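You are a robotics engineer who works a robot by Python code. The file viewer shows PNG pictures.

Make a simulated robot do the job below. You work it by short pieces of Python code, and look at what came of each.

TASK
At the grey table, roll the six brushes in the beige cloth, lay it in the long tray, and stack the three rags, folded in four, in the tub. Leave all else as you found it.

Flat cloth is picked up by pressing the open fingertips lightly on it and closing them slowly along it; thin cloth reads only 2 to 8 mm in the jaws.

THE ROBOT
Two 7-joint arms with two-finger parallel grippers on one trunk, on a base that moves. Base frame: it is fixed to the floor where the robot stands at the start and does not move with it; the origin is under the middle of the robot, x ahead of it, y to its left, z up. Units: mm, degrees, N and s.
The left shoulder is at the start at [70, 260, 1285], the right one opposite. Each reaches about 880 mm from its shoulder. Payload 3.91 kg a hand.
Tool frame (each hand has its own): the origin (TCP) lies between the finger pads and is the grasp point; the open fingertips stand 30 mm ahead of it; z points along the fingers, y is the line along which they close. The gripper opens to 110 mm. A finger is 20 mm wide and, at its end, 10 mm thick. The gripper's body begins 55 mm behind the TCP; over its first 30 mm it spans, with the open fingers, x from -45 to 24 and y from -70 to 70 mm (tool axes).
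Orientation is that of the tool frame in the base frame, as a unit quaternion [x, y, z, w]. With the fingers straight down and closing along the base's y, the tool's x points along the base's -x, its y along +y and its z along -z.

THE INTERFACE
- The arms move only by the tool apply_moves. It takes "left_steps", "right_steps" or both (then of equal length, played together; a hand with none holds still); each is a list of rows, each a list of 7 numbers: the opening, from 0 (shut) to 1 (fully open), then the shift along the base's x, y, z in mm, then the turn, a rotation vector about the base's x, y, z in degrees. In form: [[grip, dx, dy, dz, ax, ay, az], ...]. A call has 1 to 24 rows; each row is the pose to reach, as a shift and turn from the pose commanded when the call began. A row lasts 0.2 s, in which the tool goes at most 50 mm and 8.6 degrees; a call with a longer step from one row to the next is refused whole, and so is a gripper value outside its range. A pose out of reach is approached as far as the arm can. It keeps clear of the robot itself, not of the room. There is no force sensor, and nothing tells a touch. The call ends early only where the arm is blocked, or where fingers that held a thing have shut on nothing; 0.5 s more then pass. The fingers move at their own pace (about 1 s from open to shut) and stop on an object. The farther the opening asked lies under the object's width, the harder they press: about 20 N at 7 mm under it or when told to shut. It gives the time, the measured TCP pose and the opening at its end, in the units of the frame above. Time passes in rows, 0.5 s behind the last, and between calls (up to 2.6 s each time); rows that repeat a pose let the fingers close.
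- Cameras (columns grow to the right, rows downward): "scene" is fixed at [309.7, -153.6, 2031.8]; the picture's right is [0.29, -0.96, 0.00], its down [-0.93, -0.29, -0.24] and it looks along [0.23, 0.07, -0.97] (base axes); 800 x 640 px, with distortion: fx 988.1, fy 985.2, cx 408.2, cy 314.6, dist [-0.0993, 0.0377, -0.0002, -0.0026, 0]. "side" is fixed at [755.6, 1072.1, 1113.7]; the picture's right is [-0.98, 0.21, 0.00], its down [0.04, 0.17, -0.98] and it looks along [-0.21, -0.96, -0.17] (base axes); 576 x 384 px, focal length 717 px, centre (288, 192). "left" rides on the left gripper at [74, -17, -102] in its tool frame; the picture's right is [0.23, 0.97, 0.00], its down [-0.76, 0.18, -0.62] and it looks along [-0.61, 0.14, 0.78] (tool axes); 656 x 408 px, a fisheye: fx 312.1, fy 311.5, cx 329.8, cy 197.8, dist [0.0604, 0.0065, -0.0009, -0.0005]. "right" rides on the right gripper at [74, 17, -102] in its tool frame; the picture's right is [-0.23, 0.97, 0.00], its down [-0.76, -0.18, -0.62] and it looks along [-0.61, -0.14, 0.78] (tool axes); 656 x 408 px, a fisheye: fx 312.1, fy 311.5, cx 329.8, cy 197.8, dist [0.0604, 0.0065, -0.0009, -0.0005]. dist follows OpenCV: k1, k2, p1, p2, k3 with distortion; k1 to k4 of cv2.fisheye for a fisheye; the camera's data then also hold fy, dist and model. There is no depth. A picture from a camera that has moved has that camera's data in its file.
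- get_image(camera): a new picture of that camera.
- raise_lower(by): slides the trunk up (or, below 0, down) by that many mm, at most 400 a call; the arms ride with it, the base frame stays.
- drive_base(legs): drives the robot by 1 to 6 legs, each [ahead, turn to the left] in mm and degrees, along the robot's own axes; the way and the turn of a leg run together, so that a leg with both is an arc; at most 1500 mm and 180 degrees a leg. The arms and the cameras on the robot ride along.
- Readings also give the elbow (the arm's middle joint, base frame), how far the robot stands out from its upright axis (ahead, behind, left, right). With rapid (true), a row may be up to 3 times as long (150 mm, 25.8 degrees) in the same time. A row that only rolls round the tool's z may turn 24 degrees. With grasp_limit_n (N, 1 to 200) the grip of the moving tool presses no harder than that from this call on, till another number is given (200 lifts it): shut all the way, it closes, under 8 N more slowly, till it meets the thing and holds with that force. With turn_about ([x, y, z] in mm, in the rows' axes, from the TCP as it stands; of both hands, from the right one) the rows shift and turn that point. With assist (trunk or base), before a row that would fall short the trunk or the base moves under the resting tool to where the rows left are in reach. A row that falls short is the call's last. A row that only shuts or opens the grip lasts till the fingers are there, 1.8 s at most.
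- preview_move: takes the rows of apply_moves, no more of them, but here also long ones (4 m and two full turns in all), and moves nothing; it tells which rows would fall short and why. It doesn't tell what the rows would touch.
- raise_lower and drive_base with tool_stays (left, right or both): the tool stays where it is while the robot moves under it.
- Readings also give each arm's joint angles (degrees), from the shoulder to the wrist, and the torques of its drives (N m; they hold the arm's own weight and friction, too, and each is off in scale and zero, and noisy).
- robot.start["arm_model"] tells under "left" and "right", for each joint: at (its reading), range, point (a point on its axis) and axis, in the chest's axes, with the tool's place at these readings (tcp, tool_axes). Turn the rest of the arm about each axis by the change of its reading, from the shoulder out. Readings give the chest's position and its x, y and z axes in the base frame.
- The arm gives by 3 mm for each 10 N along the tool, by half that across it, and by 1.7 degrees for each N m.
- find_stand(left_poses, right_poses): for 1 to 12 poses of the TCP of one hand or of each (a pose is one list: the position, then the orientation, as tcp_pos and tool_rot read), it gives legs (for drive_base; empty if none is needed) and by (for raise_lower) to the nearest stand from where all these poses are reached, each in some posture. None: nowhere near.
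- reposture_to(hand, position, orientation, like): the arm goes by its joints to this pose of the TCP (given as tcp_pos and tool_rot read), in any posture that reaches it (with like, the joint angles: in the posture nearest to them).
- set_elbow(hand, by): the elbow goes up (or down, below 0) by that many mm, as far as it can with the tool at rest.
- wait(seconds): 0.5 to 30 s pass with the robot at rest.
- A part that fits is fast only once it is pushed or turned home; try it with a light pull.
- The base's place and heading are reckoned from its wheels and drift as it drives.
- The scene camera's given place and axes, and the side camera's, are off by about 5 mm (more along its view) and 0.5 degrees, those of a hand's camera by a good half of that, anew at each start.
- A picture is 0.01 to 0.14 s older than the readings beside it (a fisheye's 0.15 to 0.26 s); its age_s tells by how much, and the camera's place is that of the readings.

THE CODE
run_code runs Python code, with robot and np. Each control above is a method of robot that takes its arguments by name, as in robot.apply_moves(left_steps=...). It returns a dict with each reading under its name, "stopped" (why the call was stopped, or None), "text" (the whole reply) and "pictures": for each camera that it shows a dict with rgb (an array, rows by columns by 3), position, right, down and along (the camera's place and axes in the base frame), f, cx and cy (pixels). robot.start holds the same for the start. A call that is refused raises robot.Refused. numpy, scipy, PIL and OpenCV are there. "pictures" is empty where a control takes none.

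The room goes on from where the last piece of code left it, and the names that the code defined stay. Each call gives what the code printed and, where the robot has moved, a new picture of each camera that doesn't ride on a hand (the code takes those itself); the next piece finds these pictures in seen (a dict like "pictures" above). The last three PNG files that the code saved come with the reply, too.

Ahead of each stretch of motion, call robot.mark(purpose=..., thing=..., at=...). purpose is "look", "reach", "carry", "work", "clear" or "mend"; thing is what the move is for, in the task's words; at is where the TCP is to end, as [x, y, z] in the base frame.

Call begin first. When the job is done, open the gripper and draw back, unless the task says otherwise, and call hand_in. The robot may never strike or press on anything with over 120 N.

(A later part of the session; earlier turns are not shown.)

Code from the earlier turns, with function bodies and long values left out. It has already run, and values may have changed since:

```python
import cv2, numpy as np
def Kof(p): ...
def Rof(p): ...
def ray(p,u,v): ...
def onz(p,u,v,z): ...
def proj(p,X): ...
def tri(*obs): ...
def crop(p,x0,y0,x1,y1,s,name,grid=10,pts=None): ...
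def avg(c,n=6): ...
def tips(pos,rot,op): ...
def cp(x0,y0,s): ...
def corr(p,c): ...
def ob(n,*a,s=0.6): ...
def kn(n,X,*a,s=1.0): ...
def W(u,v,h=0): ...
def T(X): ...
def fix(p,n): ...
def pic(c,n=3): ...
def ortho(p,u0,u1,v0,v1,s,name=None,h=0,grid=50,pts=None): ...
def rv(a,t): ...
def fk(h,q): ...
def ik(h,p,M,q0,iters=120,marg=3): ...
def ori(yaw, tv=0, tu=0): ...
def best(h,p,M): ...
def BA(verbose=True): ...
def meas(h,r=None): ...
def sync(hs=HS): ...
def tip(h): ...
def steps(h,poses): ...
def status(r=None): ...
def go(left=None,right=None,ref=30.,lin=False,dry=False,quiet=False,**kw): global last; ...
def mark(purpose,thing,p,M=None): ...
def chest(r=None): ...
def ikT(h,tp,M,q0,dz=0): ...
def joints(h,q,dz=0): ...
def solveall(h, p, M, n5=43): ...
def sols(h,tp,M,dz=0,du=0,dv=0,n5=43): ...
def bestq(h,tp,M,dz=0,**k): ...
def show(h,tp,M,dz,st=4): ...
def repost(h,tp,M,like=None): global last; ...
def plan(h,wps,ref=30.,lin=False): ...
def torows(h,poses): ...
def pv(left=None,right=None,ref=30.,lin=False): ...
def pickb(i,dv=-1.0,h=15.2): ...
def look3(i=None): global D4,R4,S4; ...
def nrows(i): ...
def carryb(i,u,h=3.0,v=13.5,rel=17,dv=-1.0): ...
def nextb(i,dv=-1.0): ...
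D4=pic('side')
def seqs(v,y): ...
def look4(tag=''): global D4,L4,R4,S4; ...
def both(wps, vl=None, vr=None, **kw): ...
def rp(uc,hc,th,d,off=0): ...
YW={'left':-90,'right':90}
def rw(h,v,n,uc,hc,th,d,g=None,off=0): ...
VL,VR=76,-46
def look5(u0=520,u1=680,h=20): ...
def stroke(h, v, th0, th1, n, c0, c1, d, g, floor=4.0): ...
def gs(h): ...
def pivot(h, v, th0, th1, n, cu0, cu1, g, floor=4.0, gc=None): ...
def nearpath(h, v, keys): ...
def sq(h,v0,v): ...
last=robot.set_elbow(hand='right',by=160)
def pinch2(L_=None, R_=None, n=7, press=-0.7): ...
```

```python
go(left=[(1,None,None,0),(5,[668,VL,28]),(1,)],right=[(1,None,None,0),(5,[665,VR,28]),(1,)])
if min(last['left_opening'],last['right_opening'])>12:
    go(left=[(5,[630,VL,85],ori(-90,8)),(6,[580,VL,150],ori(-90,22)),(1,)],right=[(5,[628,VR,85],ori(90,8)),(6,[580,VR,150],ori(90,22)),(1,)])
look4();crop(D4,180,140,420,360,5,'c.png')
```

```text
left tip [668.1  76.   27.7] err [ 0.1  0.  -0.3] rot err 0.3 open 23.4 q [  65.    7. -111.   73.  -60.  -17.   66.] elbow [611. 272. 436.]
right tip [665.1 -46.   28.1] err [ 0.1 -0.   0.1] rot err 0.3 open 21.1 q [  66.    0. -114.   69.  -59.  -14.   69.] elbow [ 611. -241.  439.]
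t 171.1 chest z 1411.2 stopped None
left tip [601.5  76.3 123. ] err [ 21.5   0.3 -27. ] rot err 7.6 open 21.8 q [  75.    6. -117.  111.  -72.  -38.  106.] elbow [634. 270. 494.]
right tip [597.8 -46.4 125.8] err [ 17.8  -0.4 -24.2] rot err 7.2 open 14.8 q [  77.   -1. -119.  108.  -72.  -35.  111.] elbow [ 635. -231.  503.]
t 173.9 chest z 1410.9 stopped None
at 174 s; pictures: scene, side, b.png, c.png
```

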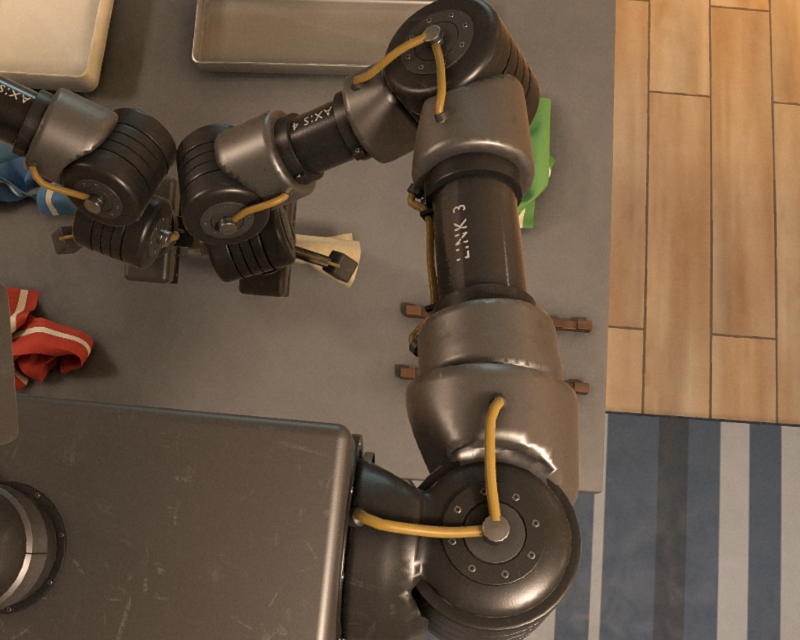

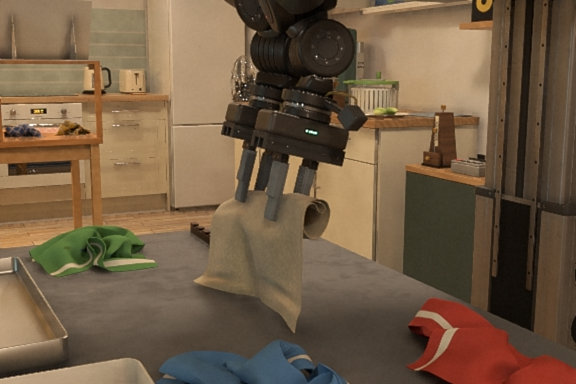

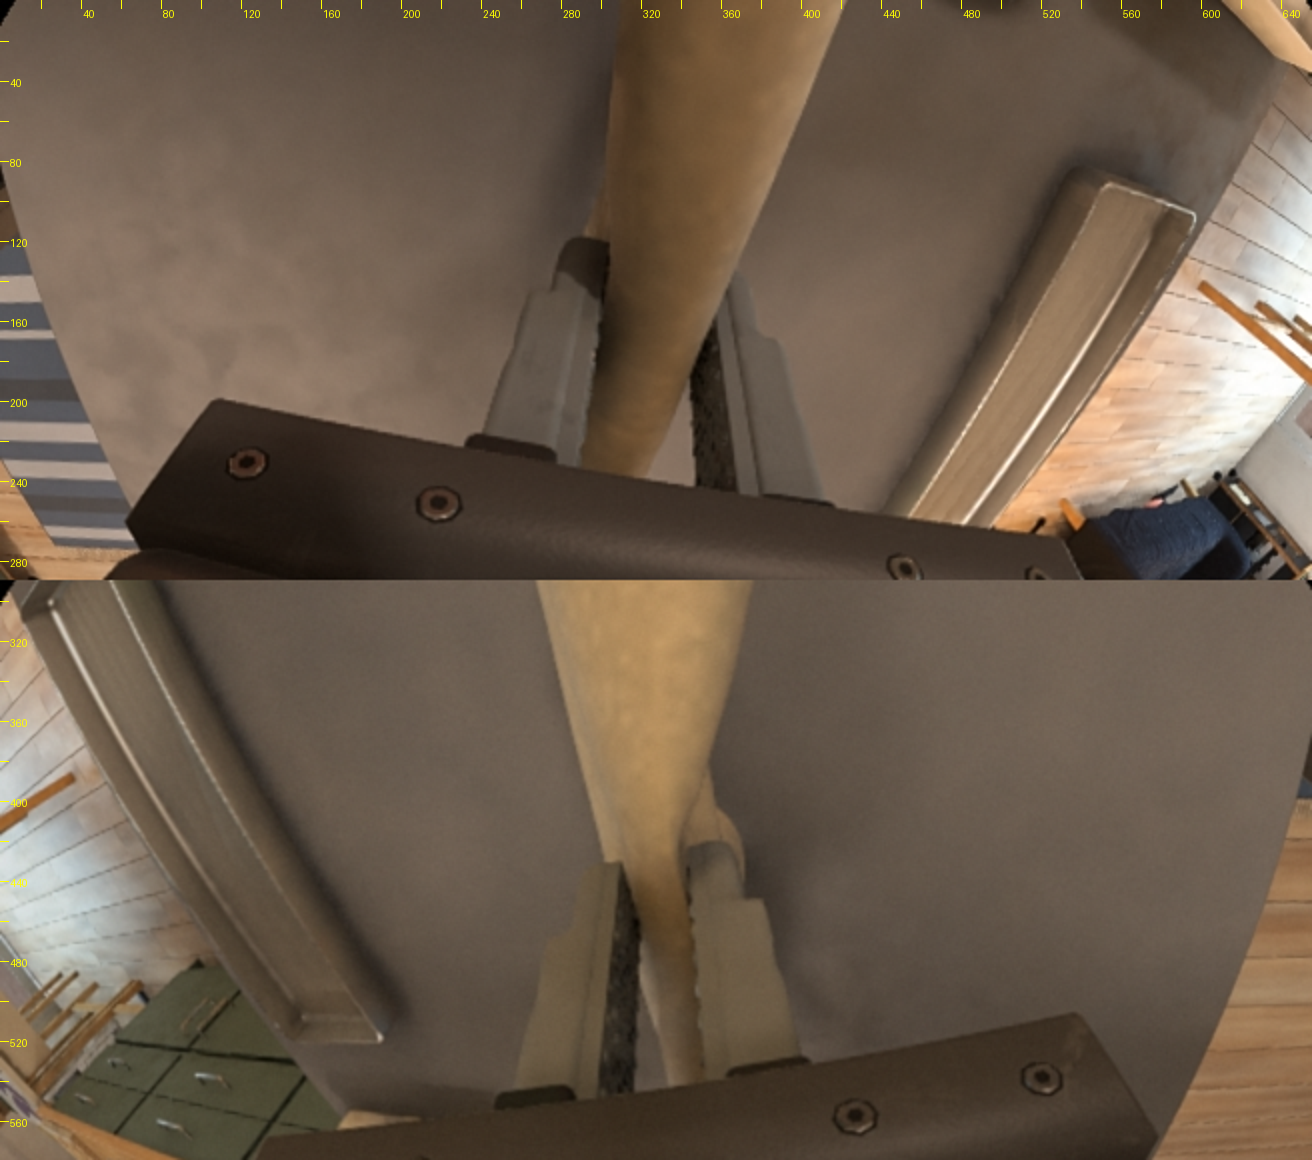

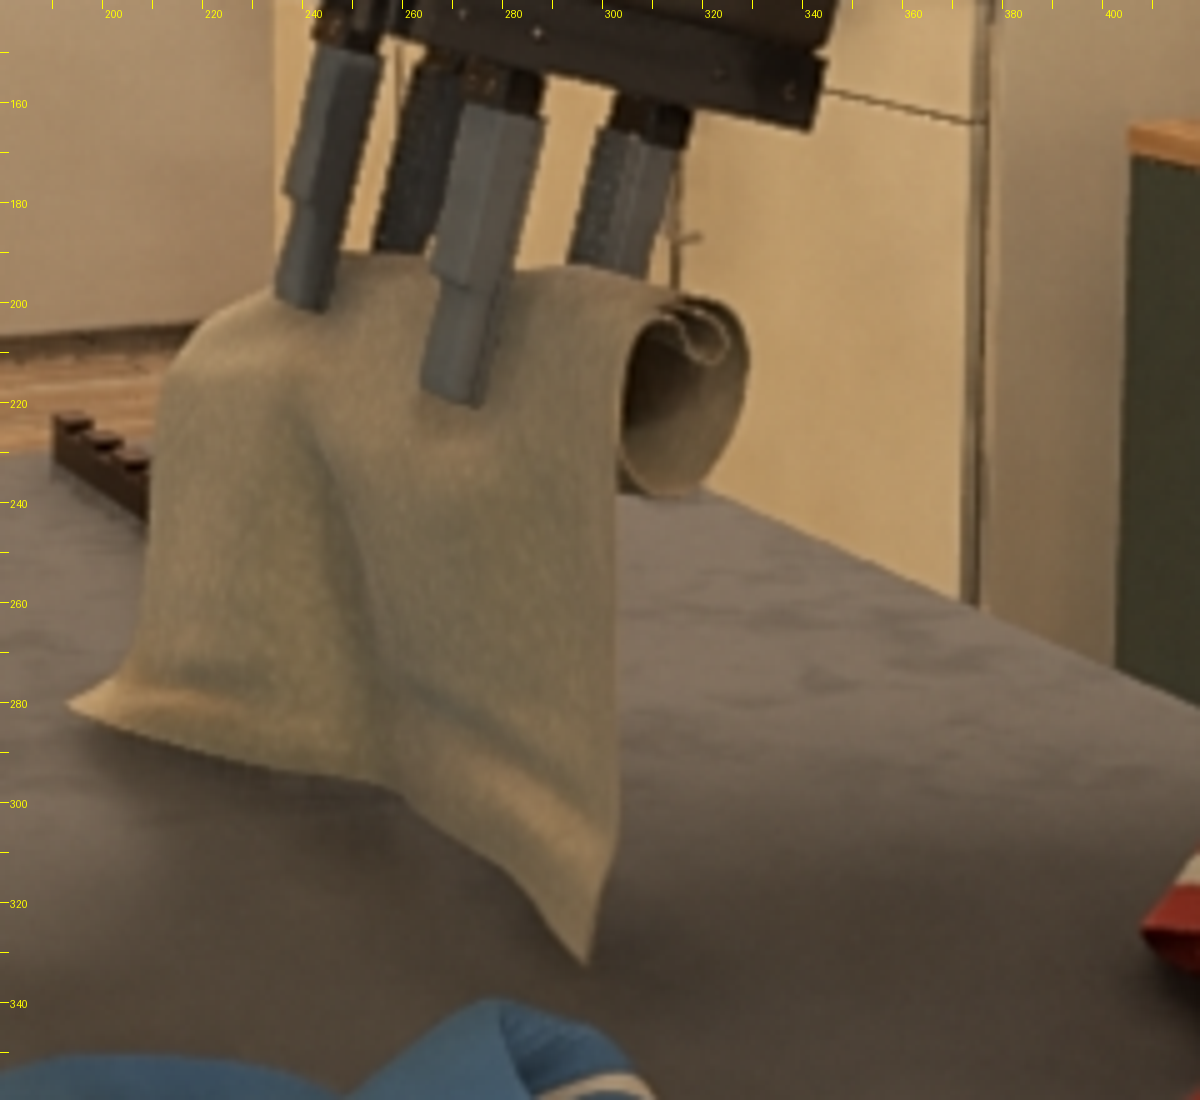

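```python
print(last['text'])
sync()
def dn(h,v,uf,thf):
    y=YW[h]; return [(4,[615,v,112],ori(y,20)),(5,[665,v,72],ori(y,32)),(5,[uf,v,24],ori(y,thf))]
for thf in (40,48): pv(left=dn('left',VL,700,thf),right=dn('right',VR,700,thf))
```

```text
t: 173.9
left_tcp_pos: [563.1, 204.1, 952.1]
left_tool_rot: [0.62, 0.775, 0.097, 0.079]
left_opening: 21.8
left_joint angles: [75.1, 6.5, -117.4, 111.4, -72.0, -38.1, 106.1]
left_joint torques: [19.06, -0.95, 6.68, 3.24, -0.31, -0.45, -0.07]
left_elbow: [560.0, 402.0, 1294.1]
left hand out of reach, approached as far as the arm can: row 8 (row 8: the arm would meet the other arm; short by 4.0 mm and 0.0 degrees)
right_tcp_pos: [586.0, 83.5, 954.8]
right_tool_rot: [0.773, -0.621, 0.081, -0.1]
right_opening: 14.8
right_joint angles: [76.6, -1.2, -119.0, 107.7, -71.9, -35.2, 110.7]
right_joint torques: [27.67, -2.44, 4.05, 2.23, -0.1, 0.03, 0.02]
right_elbow: [670.0, -87.0, 1303.0]
left joints allow a turn about the tool's z of: [10.0, -60.0]
right joints allow a turn about the tool's z of: [60.0, -60.0]
trunk travel left (down, up): [-915.0, 25.0]
robot x, y, heading: [197.8, 38.1, 12.7]
stands out: [510.0, 280.0, 350.0, 330.0]
chest position: [198.1, 39.2, 1410.9]
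chest axes: [[0.9762, 0.217, -0.0003], [-0.217, 0.9762, -0.0002], [0.0003, 0.0003, 1.0]]
left 14 rows; max step 14.4 mm 2.4 deg
right 14 rows; max step 14.0 mm 2.4 deg
every row is in reach
left 14 rows; max step 14.4 mm 3.2 deg
right 14 rows; max step 14.0 mm 3.2 deg
every row is in reach
at 174 s; pictures: scene, side
```

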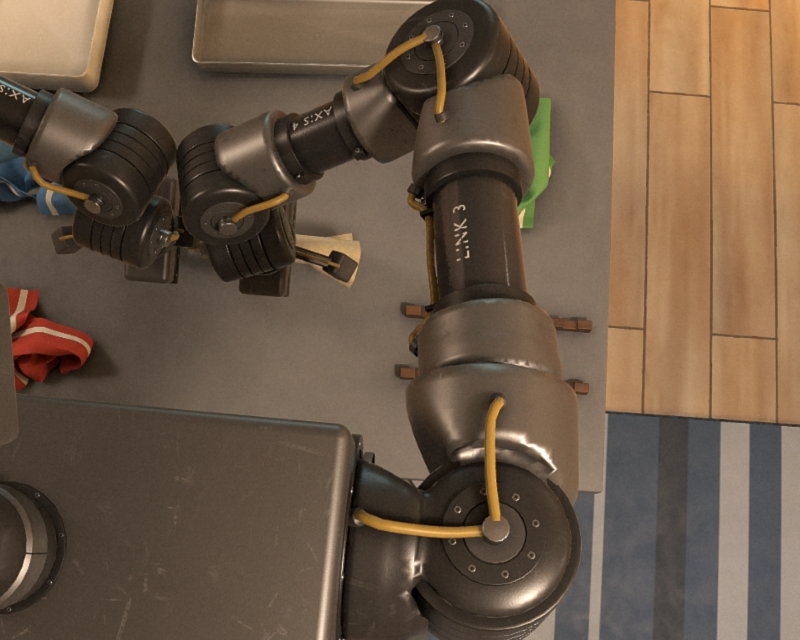

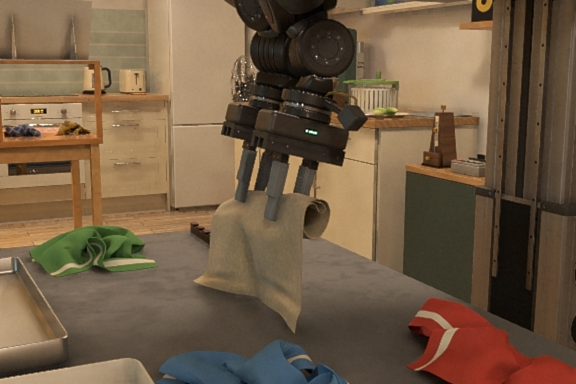

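```python
_go=go
def go(left=None,right=None,**kw):
    r=_go(left=left,right=right,**kw)
    if r is not None and 'out of reach' in r['text']:
        print([l for l in r['text'].split('\n') if 'out of reach' in l]); sync([h for h,w in(('left',left),('right',right)) if w]); raise RuntimeError('short')
    return r
def dn(h,v):
    y=YW[h]; return [(5,[648,v,103],ori(y,20)),(5,[686,v,68],ori(y,33)),(5,[708,v,25],ori(y,45)),(1,)]
if pv(left=dn('left',VL),right=dn('right',VR)):
    go(left=dn('left',VL),right=dn('right',VR))
    look5(580,800,h=15);crop(D4,130,230,350,360,6,'c.png')
```

```text
left 16 rows; max step 13.0 mm 2.6 deg
right 16 rows; max step 13.0 mm 2.6 deg
every row is in reach
left tip [708.7  76.   25.1] err [ 0.7 -0.   0.1] rot err 0.4 open 22.2 q [  64.    3. -136.   86.  -29.  -68.   74.] elbow [601. 253. 416.]
right tip [707.  -46.4  26.1] err [-1.  -0.4  1.1] rot err 0.4 open 14.4 q [  62.   -2. -133.   81.  -36.  -67.   78.] elbow [ 595. -228.  410.]
t 177.7 chest z 1410.7 stopped None
at 178 s; pictures: scene, side, b.png, a.png, c.png
```

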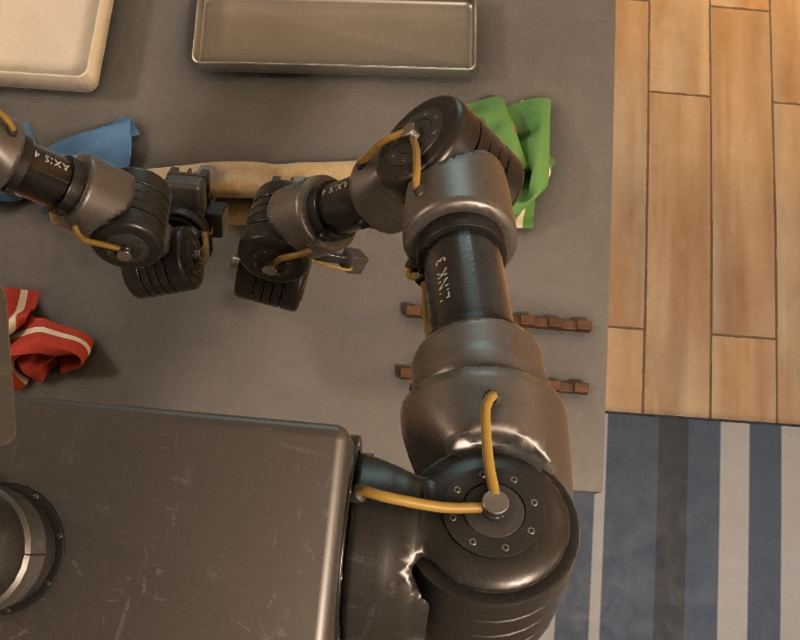

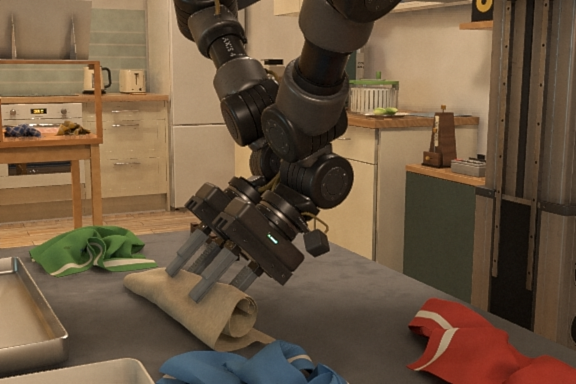

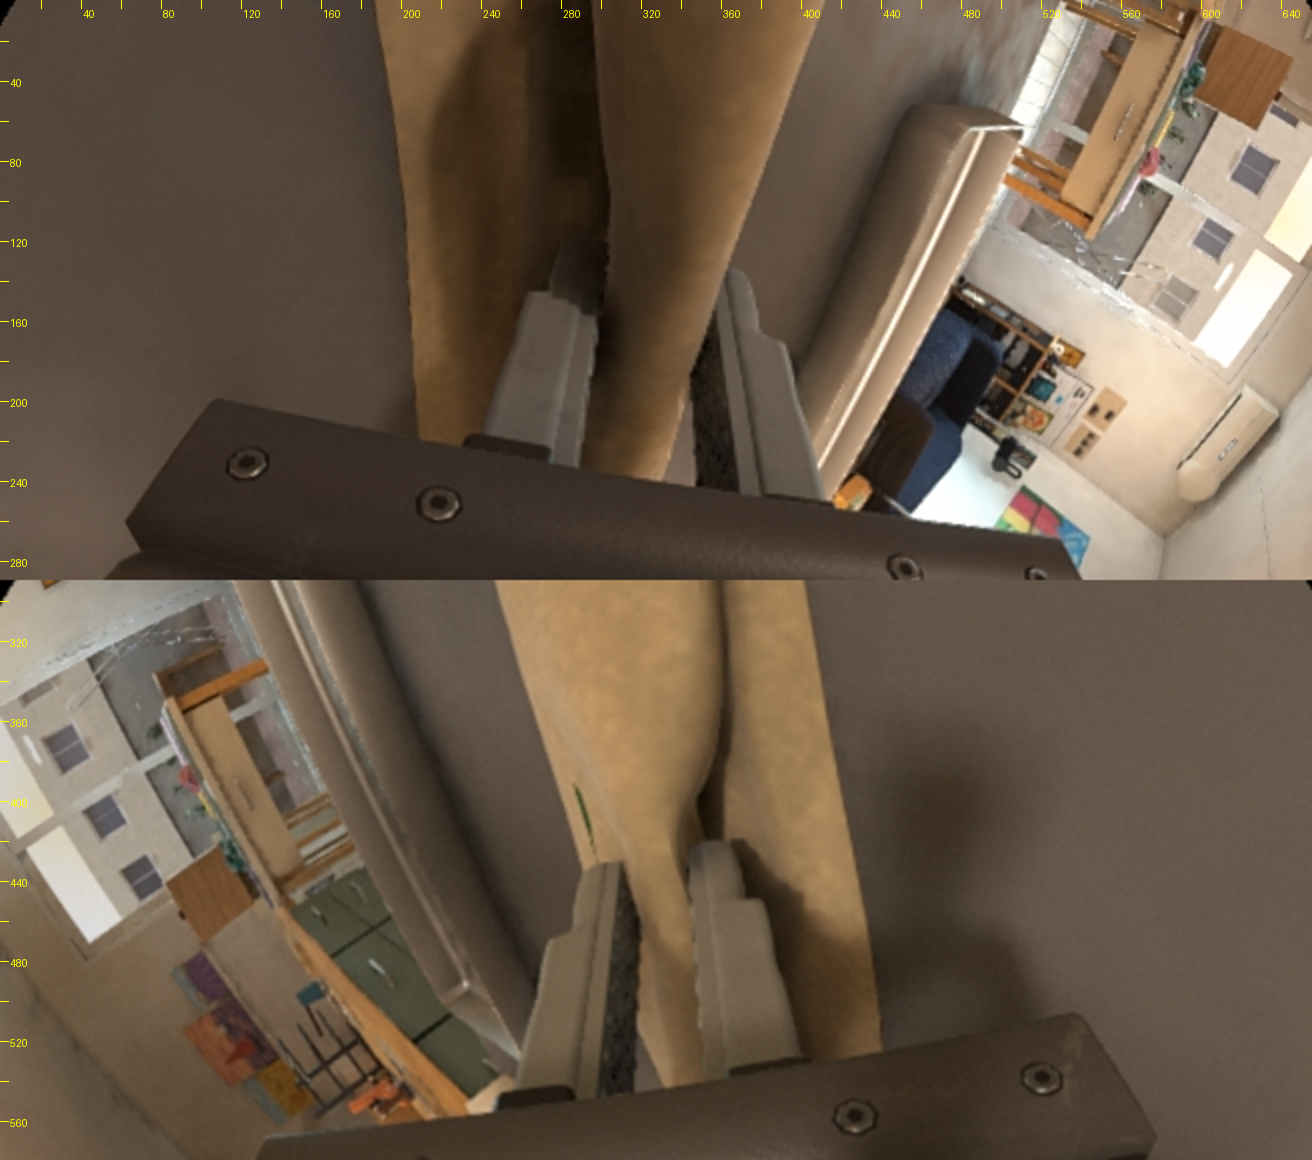

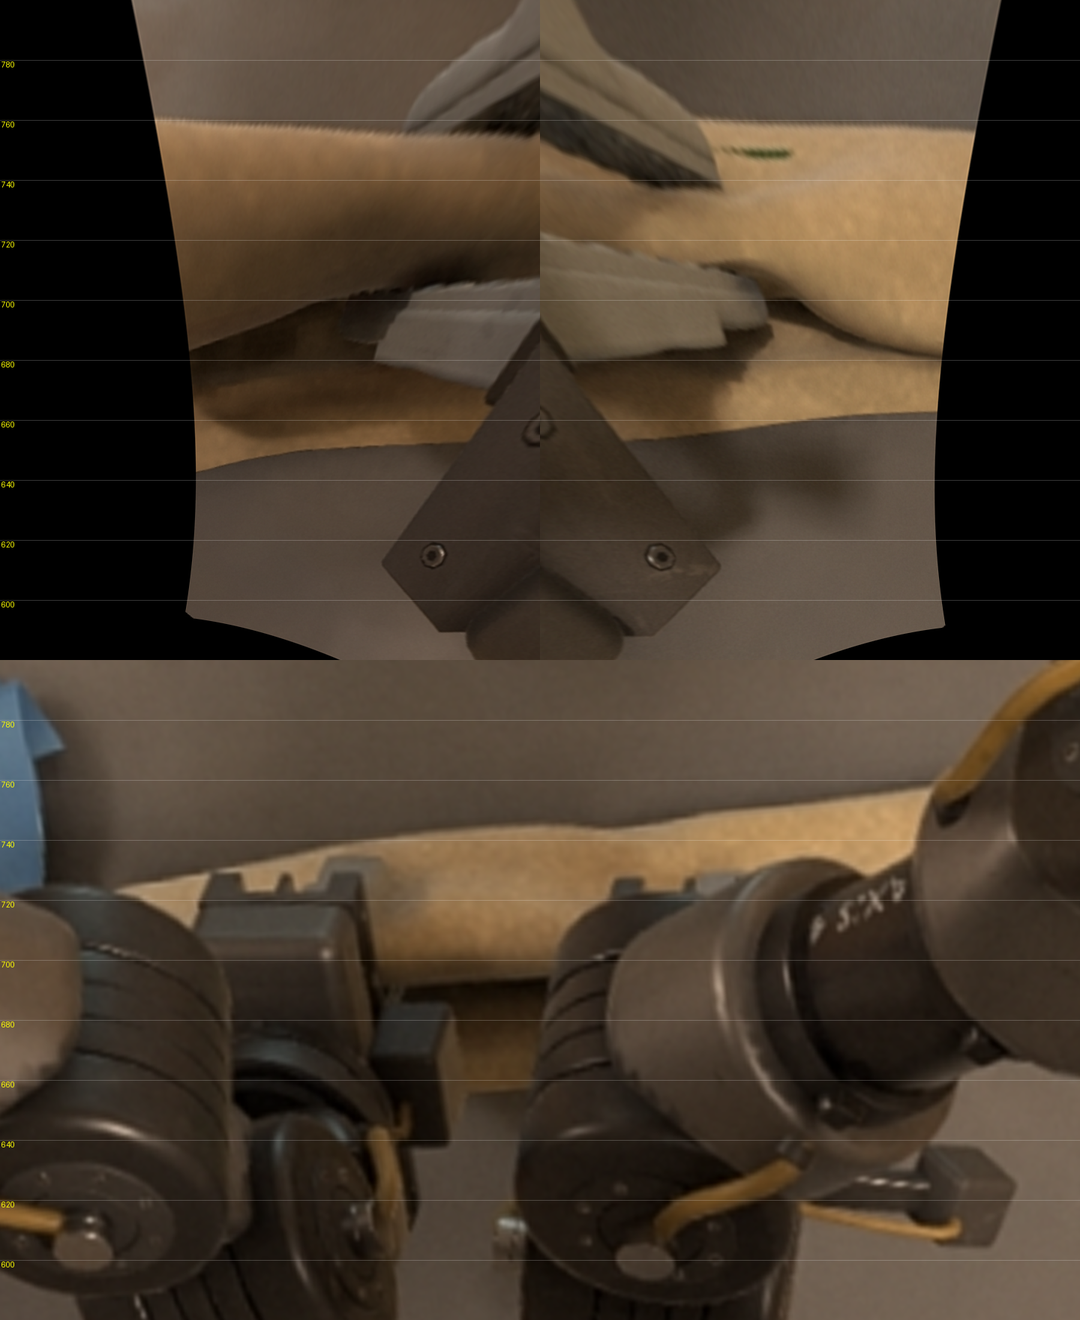

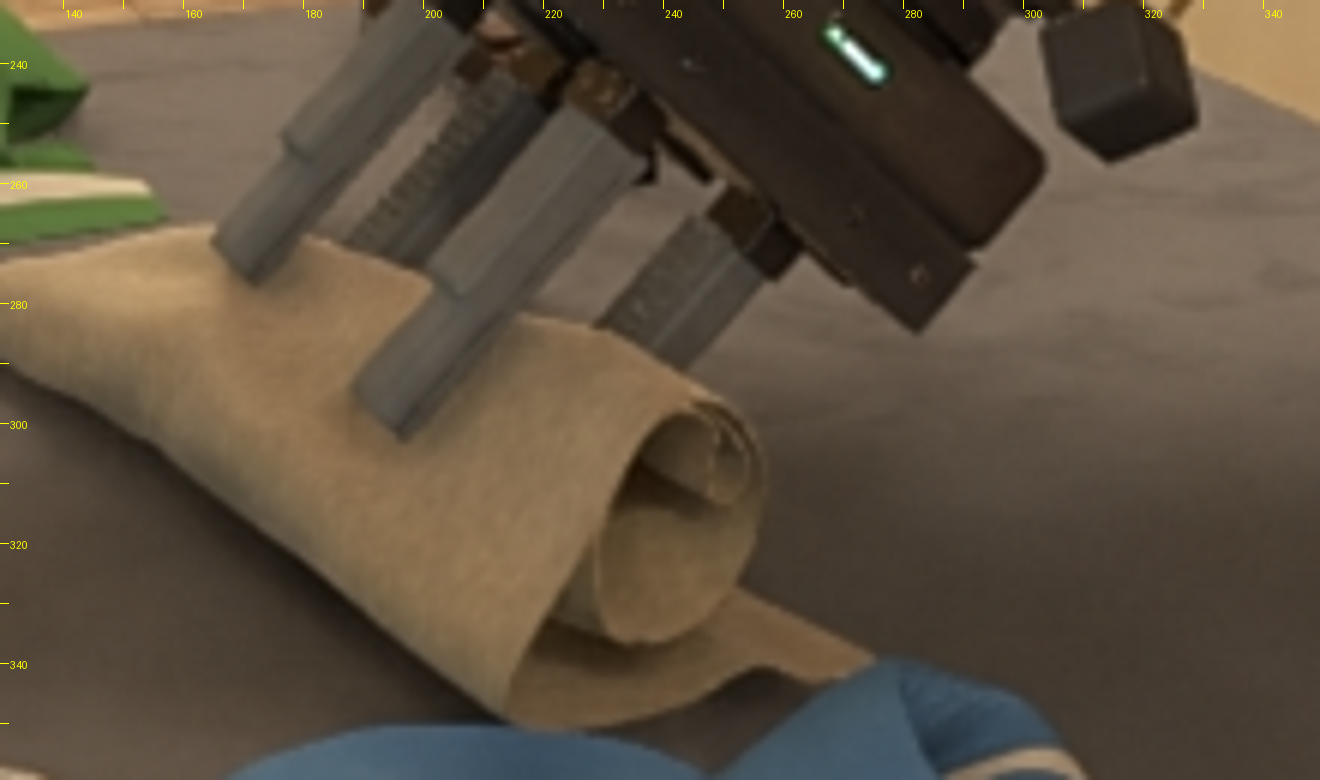

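```python
gs('left');gs('right')
both([(2,709,27,45,32),(2,706,33,45,42),(4,682,62,38,42)])
look5(580,800,h=15);crop(D4,130,230,350,360,6,'c.png')
```

```text
left tip [681.6  75.   62.2] err [-0.4 -1.   0.2] rot err 0.5 open 42.5 q [  61.   10. -117.   96.  -50.  -69.   75.] elbow [595. 295. 409.]
right tip [682.1 -46.3  61.5] err [ 0.1 -0.3 -0.5] rot err 0.5 open 41.7 q [  61.    4. -117.   90.  -55.  -68.   80.] elbow [ 595. -262.  407.]
t 180.6 chest z 1410.7 stopped None
at 181 s; pictures: scene, side, b.png, a.png, c.png
```

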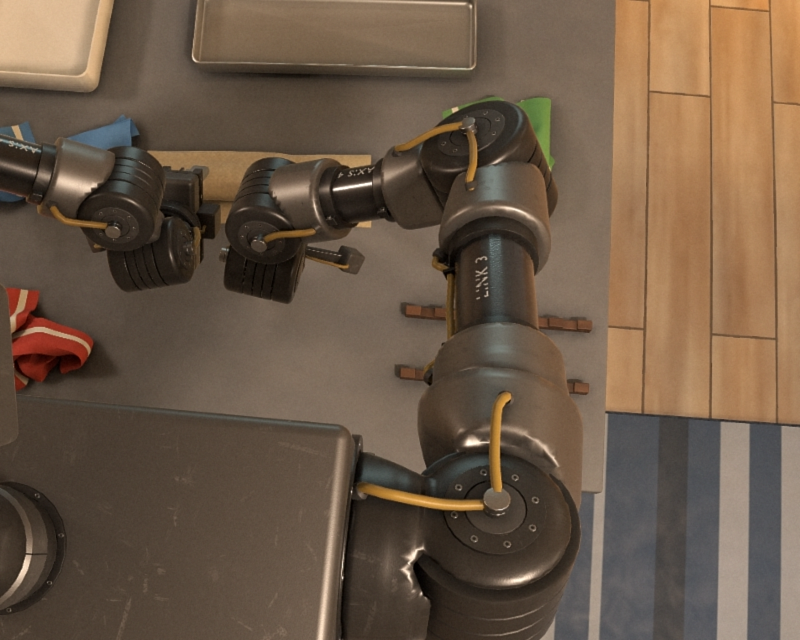

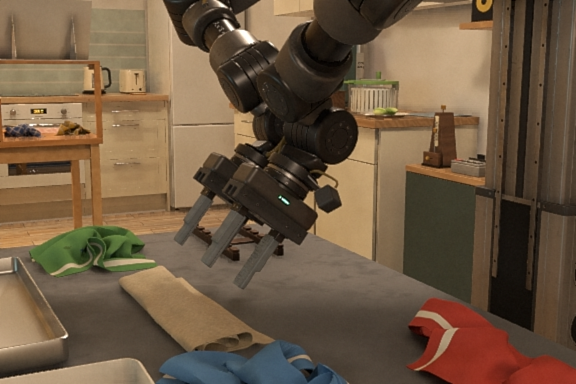

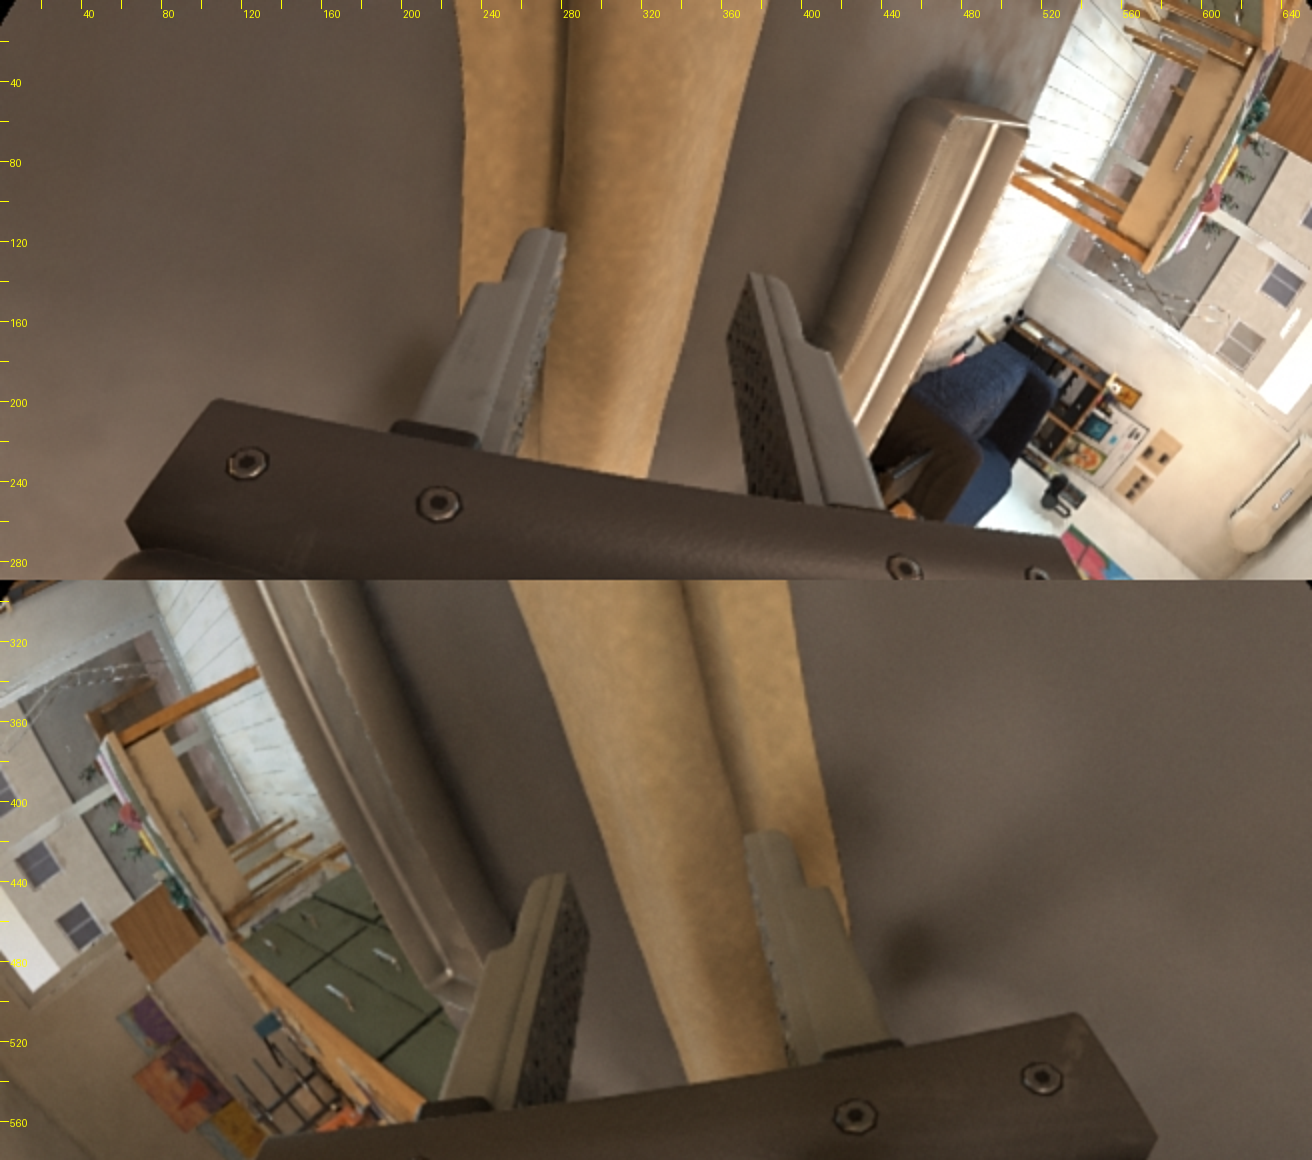

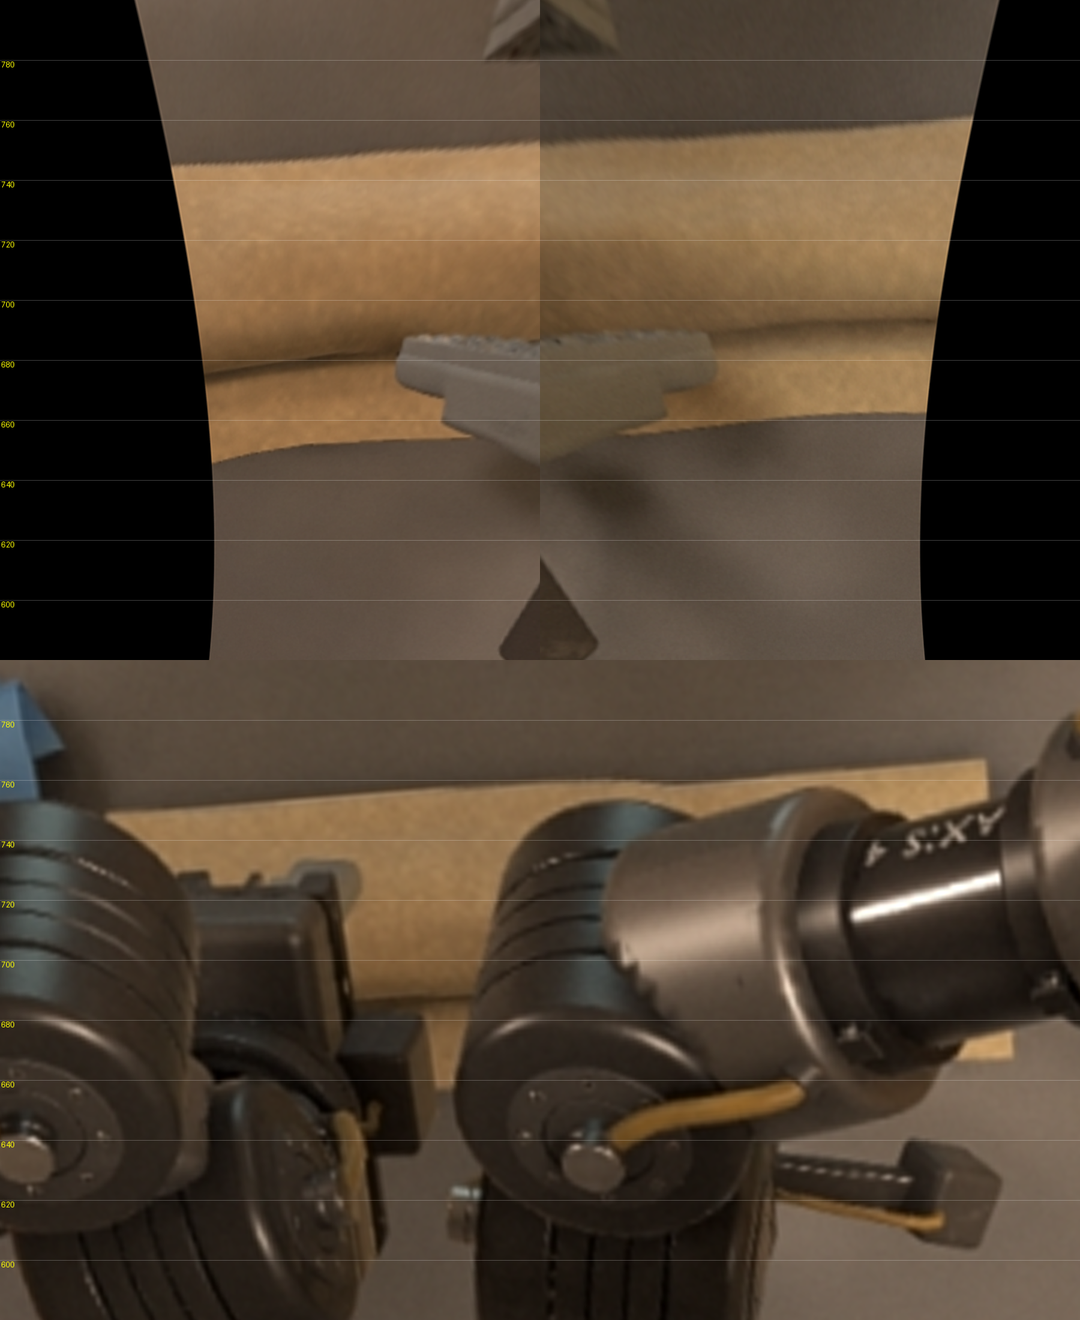

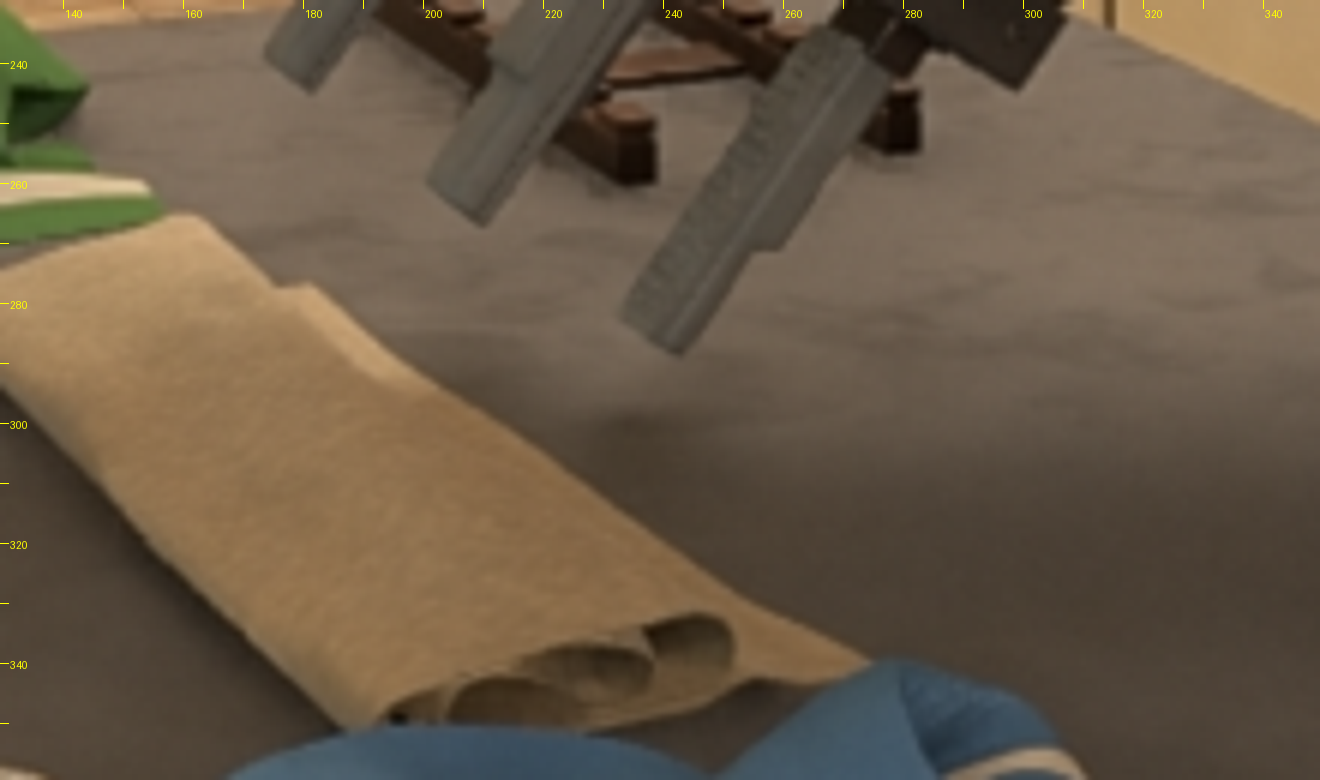

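```python
from scipy.ndimage import gaussian_filter,uniform_filter
S5=pic('scene',16);L5=pic('left',12);R5=pic('right',12);D5=pic('side',16)
def hp(im,s1=1.0,s2=5):
    g=np.log(im.astype(float).mean(2)+10); return gaussian_filter(g,s1)-gaussian_filter(g,s2)
def sweep(A,B,u0,u1,v0,v1,hs,s=1.5,win=(7,45)):
    out=[]
    for h in hs:
        a=np.clip(hp(ortho(A,u0,u1,v0,v1,s,h=h)),-.03,.03);b=np.clip(hp(ortho(B,u0,u1,v0,v1,s,h=h)),-.03,.03)
        out.append((a*b).mean(1)/np.sqrt((a*a).mean(1)*(b*b).mean(1)))
    return np.array(out)
hs=np.arange(0,40,1.0)
for nm,A,B,v0,v1 in(('LS',L5,S5,5,65),('RS',R5,S5,0,65),('LR',L5,R5,-5,45)):
    C=gaussian_filter(sweep(A,B,670,765,v0,v1,hs),(0.7,3))
    print(nm,[(int(765-i/1.5),int(hs[C[:,i].argmax()]),round(C[:,i].max(),2)) for i in range(6,140,9)])
crop(D5,100,240,300,370,7,'c.png',pts=proj(D5,[W(u,v,20) for u in(692,) for v in(-100,-50,0,50,100)]))
```

```text
LS [(761, 5, np.float64(0.88)), (755, 8, np.float64(0.66)), (749, 39, np.float64(0.51)), (743, 39, np.float64(0.64)), (737, 6, np.float64(0.36)), (731, 39, np.float64(0.21)), (725, 12, np.float64(0.15)), (719, 39, np.float64(0.12)), (713, 26, np.float64(0.36)), (707, 2, np.float64(0.27)), (701, 7, np.float64(0.22)), (695, 16, np.float64(0.24)), (689, 0, np.float64(0.28)), (683, 23, np.float64(0.25)), (677, 16, np.float64(0.23))]
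RS [(761, 6, np.float64(0.87)), (755, 8, np.float64(0.63)), (749, 36, np.float64(0.3)), (743, 28, np.float64(0.31)), (737, 30, np.float64(0.22)), (731, 36, np.float64(0.15)), (725, 27, np.float64(0.24)), (719, 24, np.float64(0.27)), (713, 25, np.float64(0.45)), (707, 39, np.float64(0.25)), (701, 13, np.float64(0.35)), (695, 27, np.float64(0.29)), (689, 11, np.float64(0.25)), (683, 25, np.float64(0.1)), (677, 19, np.float64(0.29))]
LR [(761, 10, np.float64(0.97)), (755, 11, np.float64(0.92)), (749, 14, np.float64(0.89)), (743, 19, np.float64(0.72)), (737, 19, np.float64(0.68)), (731, 22, np.float64(0.61)), (725, 30, np.float64(0.58)), (719, 25, np.float64(0.64)), (713, 39, np.float64(0.64)), (707, 26, np.float64(0.7)), (701, 29, np.float64(0.71)), (695, 35, np.float64(0.59)), (689, 39, np.float64(0.32)), (683, 39, np.float64(0.3)), (677, 22, np.float64(0.41))]
at 181 s; pictures: c.png
```

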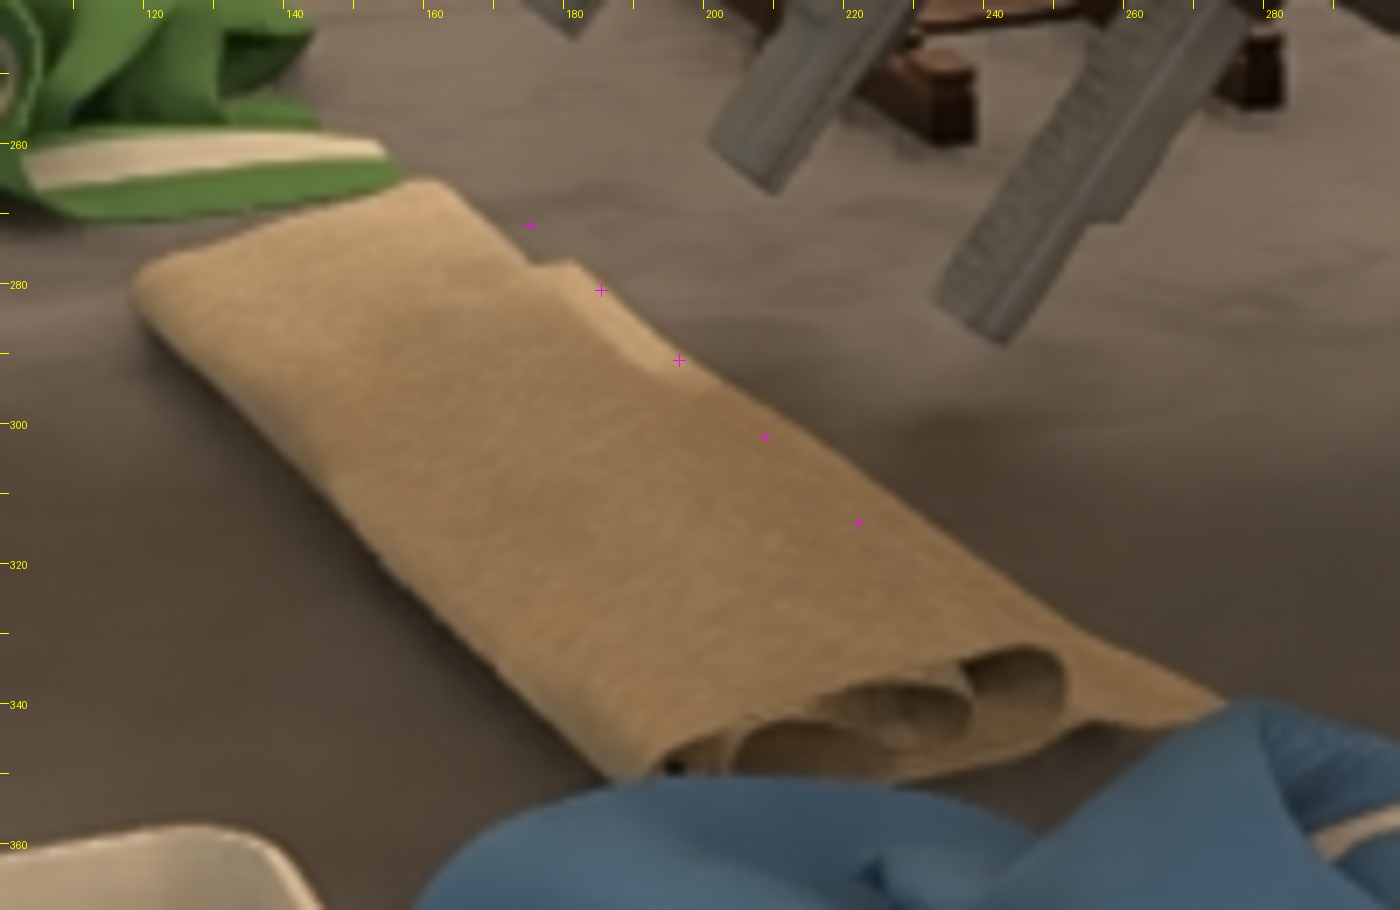

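```python
def cn(h,v,n,cu,ch,th=20,g=0):
    a=np.radians(th);w=g/2+10; return (n,[cu+w*np.cos(a),v,ch+w*np.sin(a)],ori(YW[h],th),g)
def rl(h,v,du): return [cn(h,v,5,738+du,36),cn(h,v,3,738+du,15),cn(h,v,4,712+du,19.5),cn(h,v,4,680+du,20),(1,)]
mark('work','brushes rolled in the beige cloth',[645,VR,18],ori(90,20))
if pv(left=rl('left',VL,-4),right=rl('right',VR,4)):
    go(left=rl('left',VL,-4),right=rl('right',VR,4))
    look5(580,800,h=15);crop(D4,130,230,350,360,6,'c.png')
```

```text
left 17 rows; max step 20.8 mm 3.6 deg
right 17 rows; max step 23.3 mm 3.6 deg
every row is in reach
left tip [685.8  75.7  23.5] err [ 0.4 -0.3  0.1] rot err 0.2 open 0.0 q [  62.   10. -114.   84.  -50.  -43.   68.] elbow [600. 291. 417.]
right tip [693.1 -46.2  23. ] err [-0.3 -0.2 -0.4] rot err 0.3 open 0.0 q [  62.    3. -114.   77.  -52.  -41.   70.] elbow [ 601. -258.  418.]
t 184.3 chest z 1410.6 stopped None
at 184 s; pictures: scene, side, b.png, a.png, c.png
```

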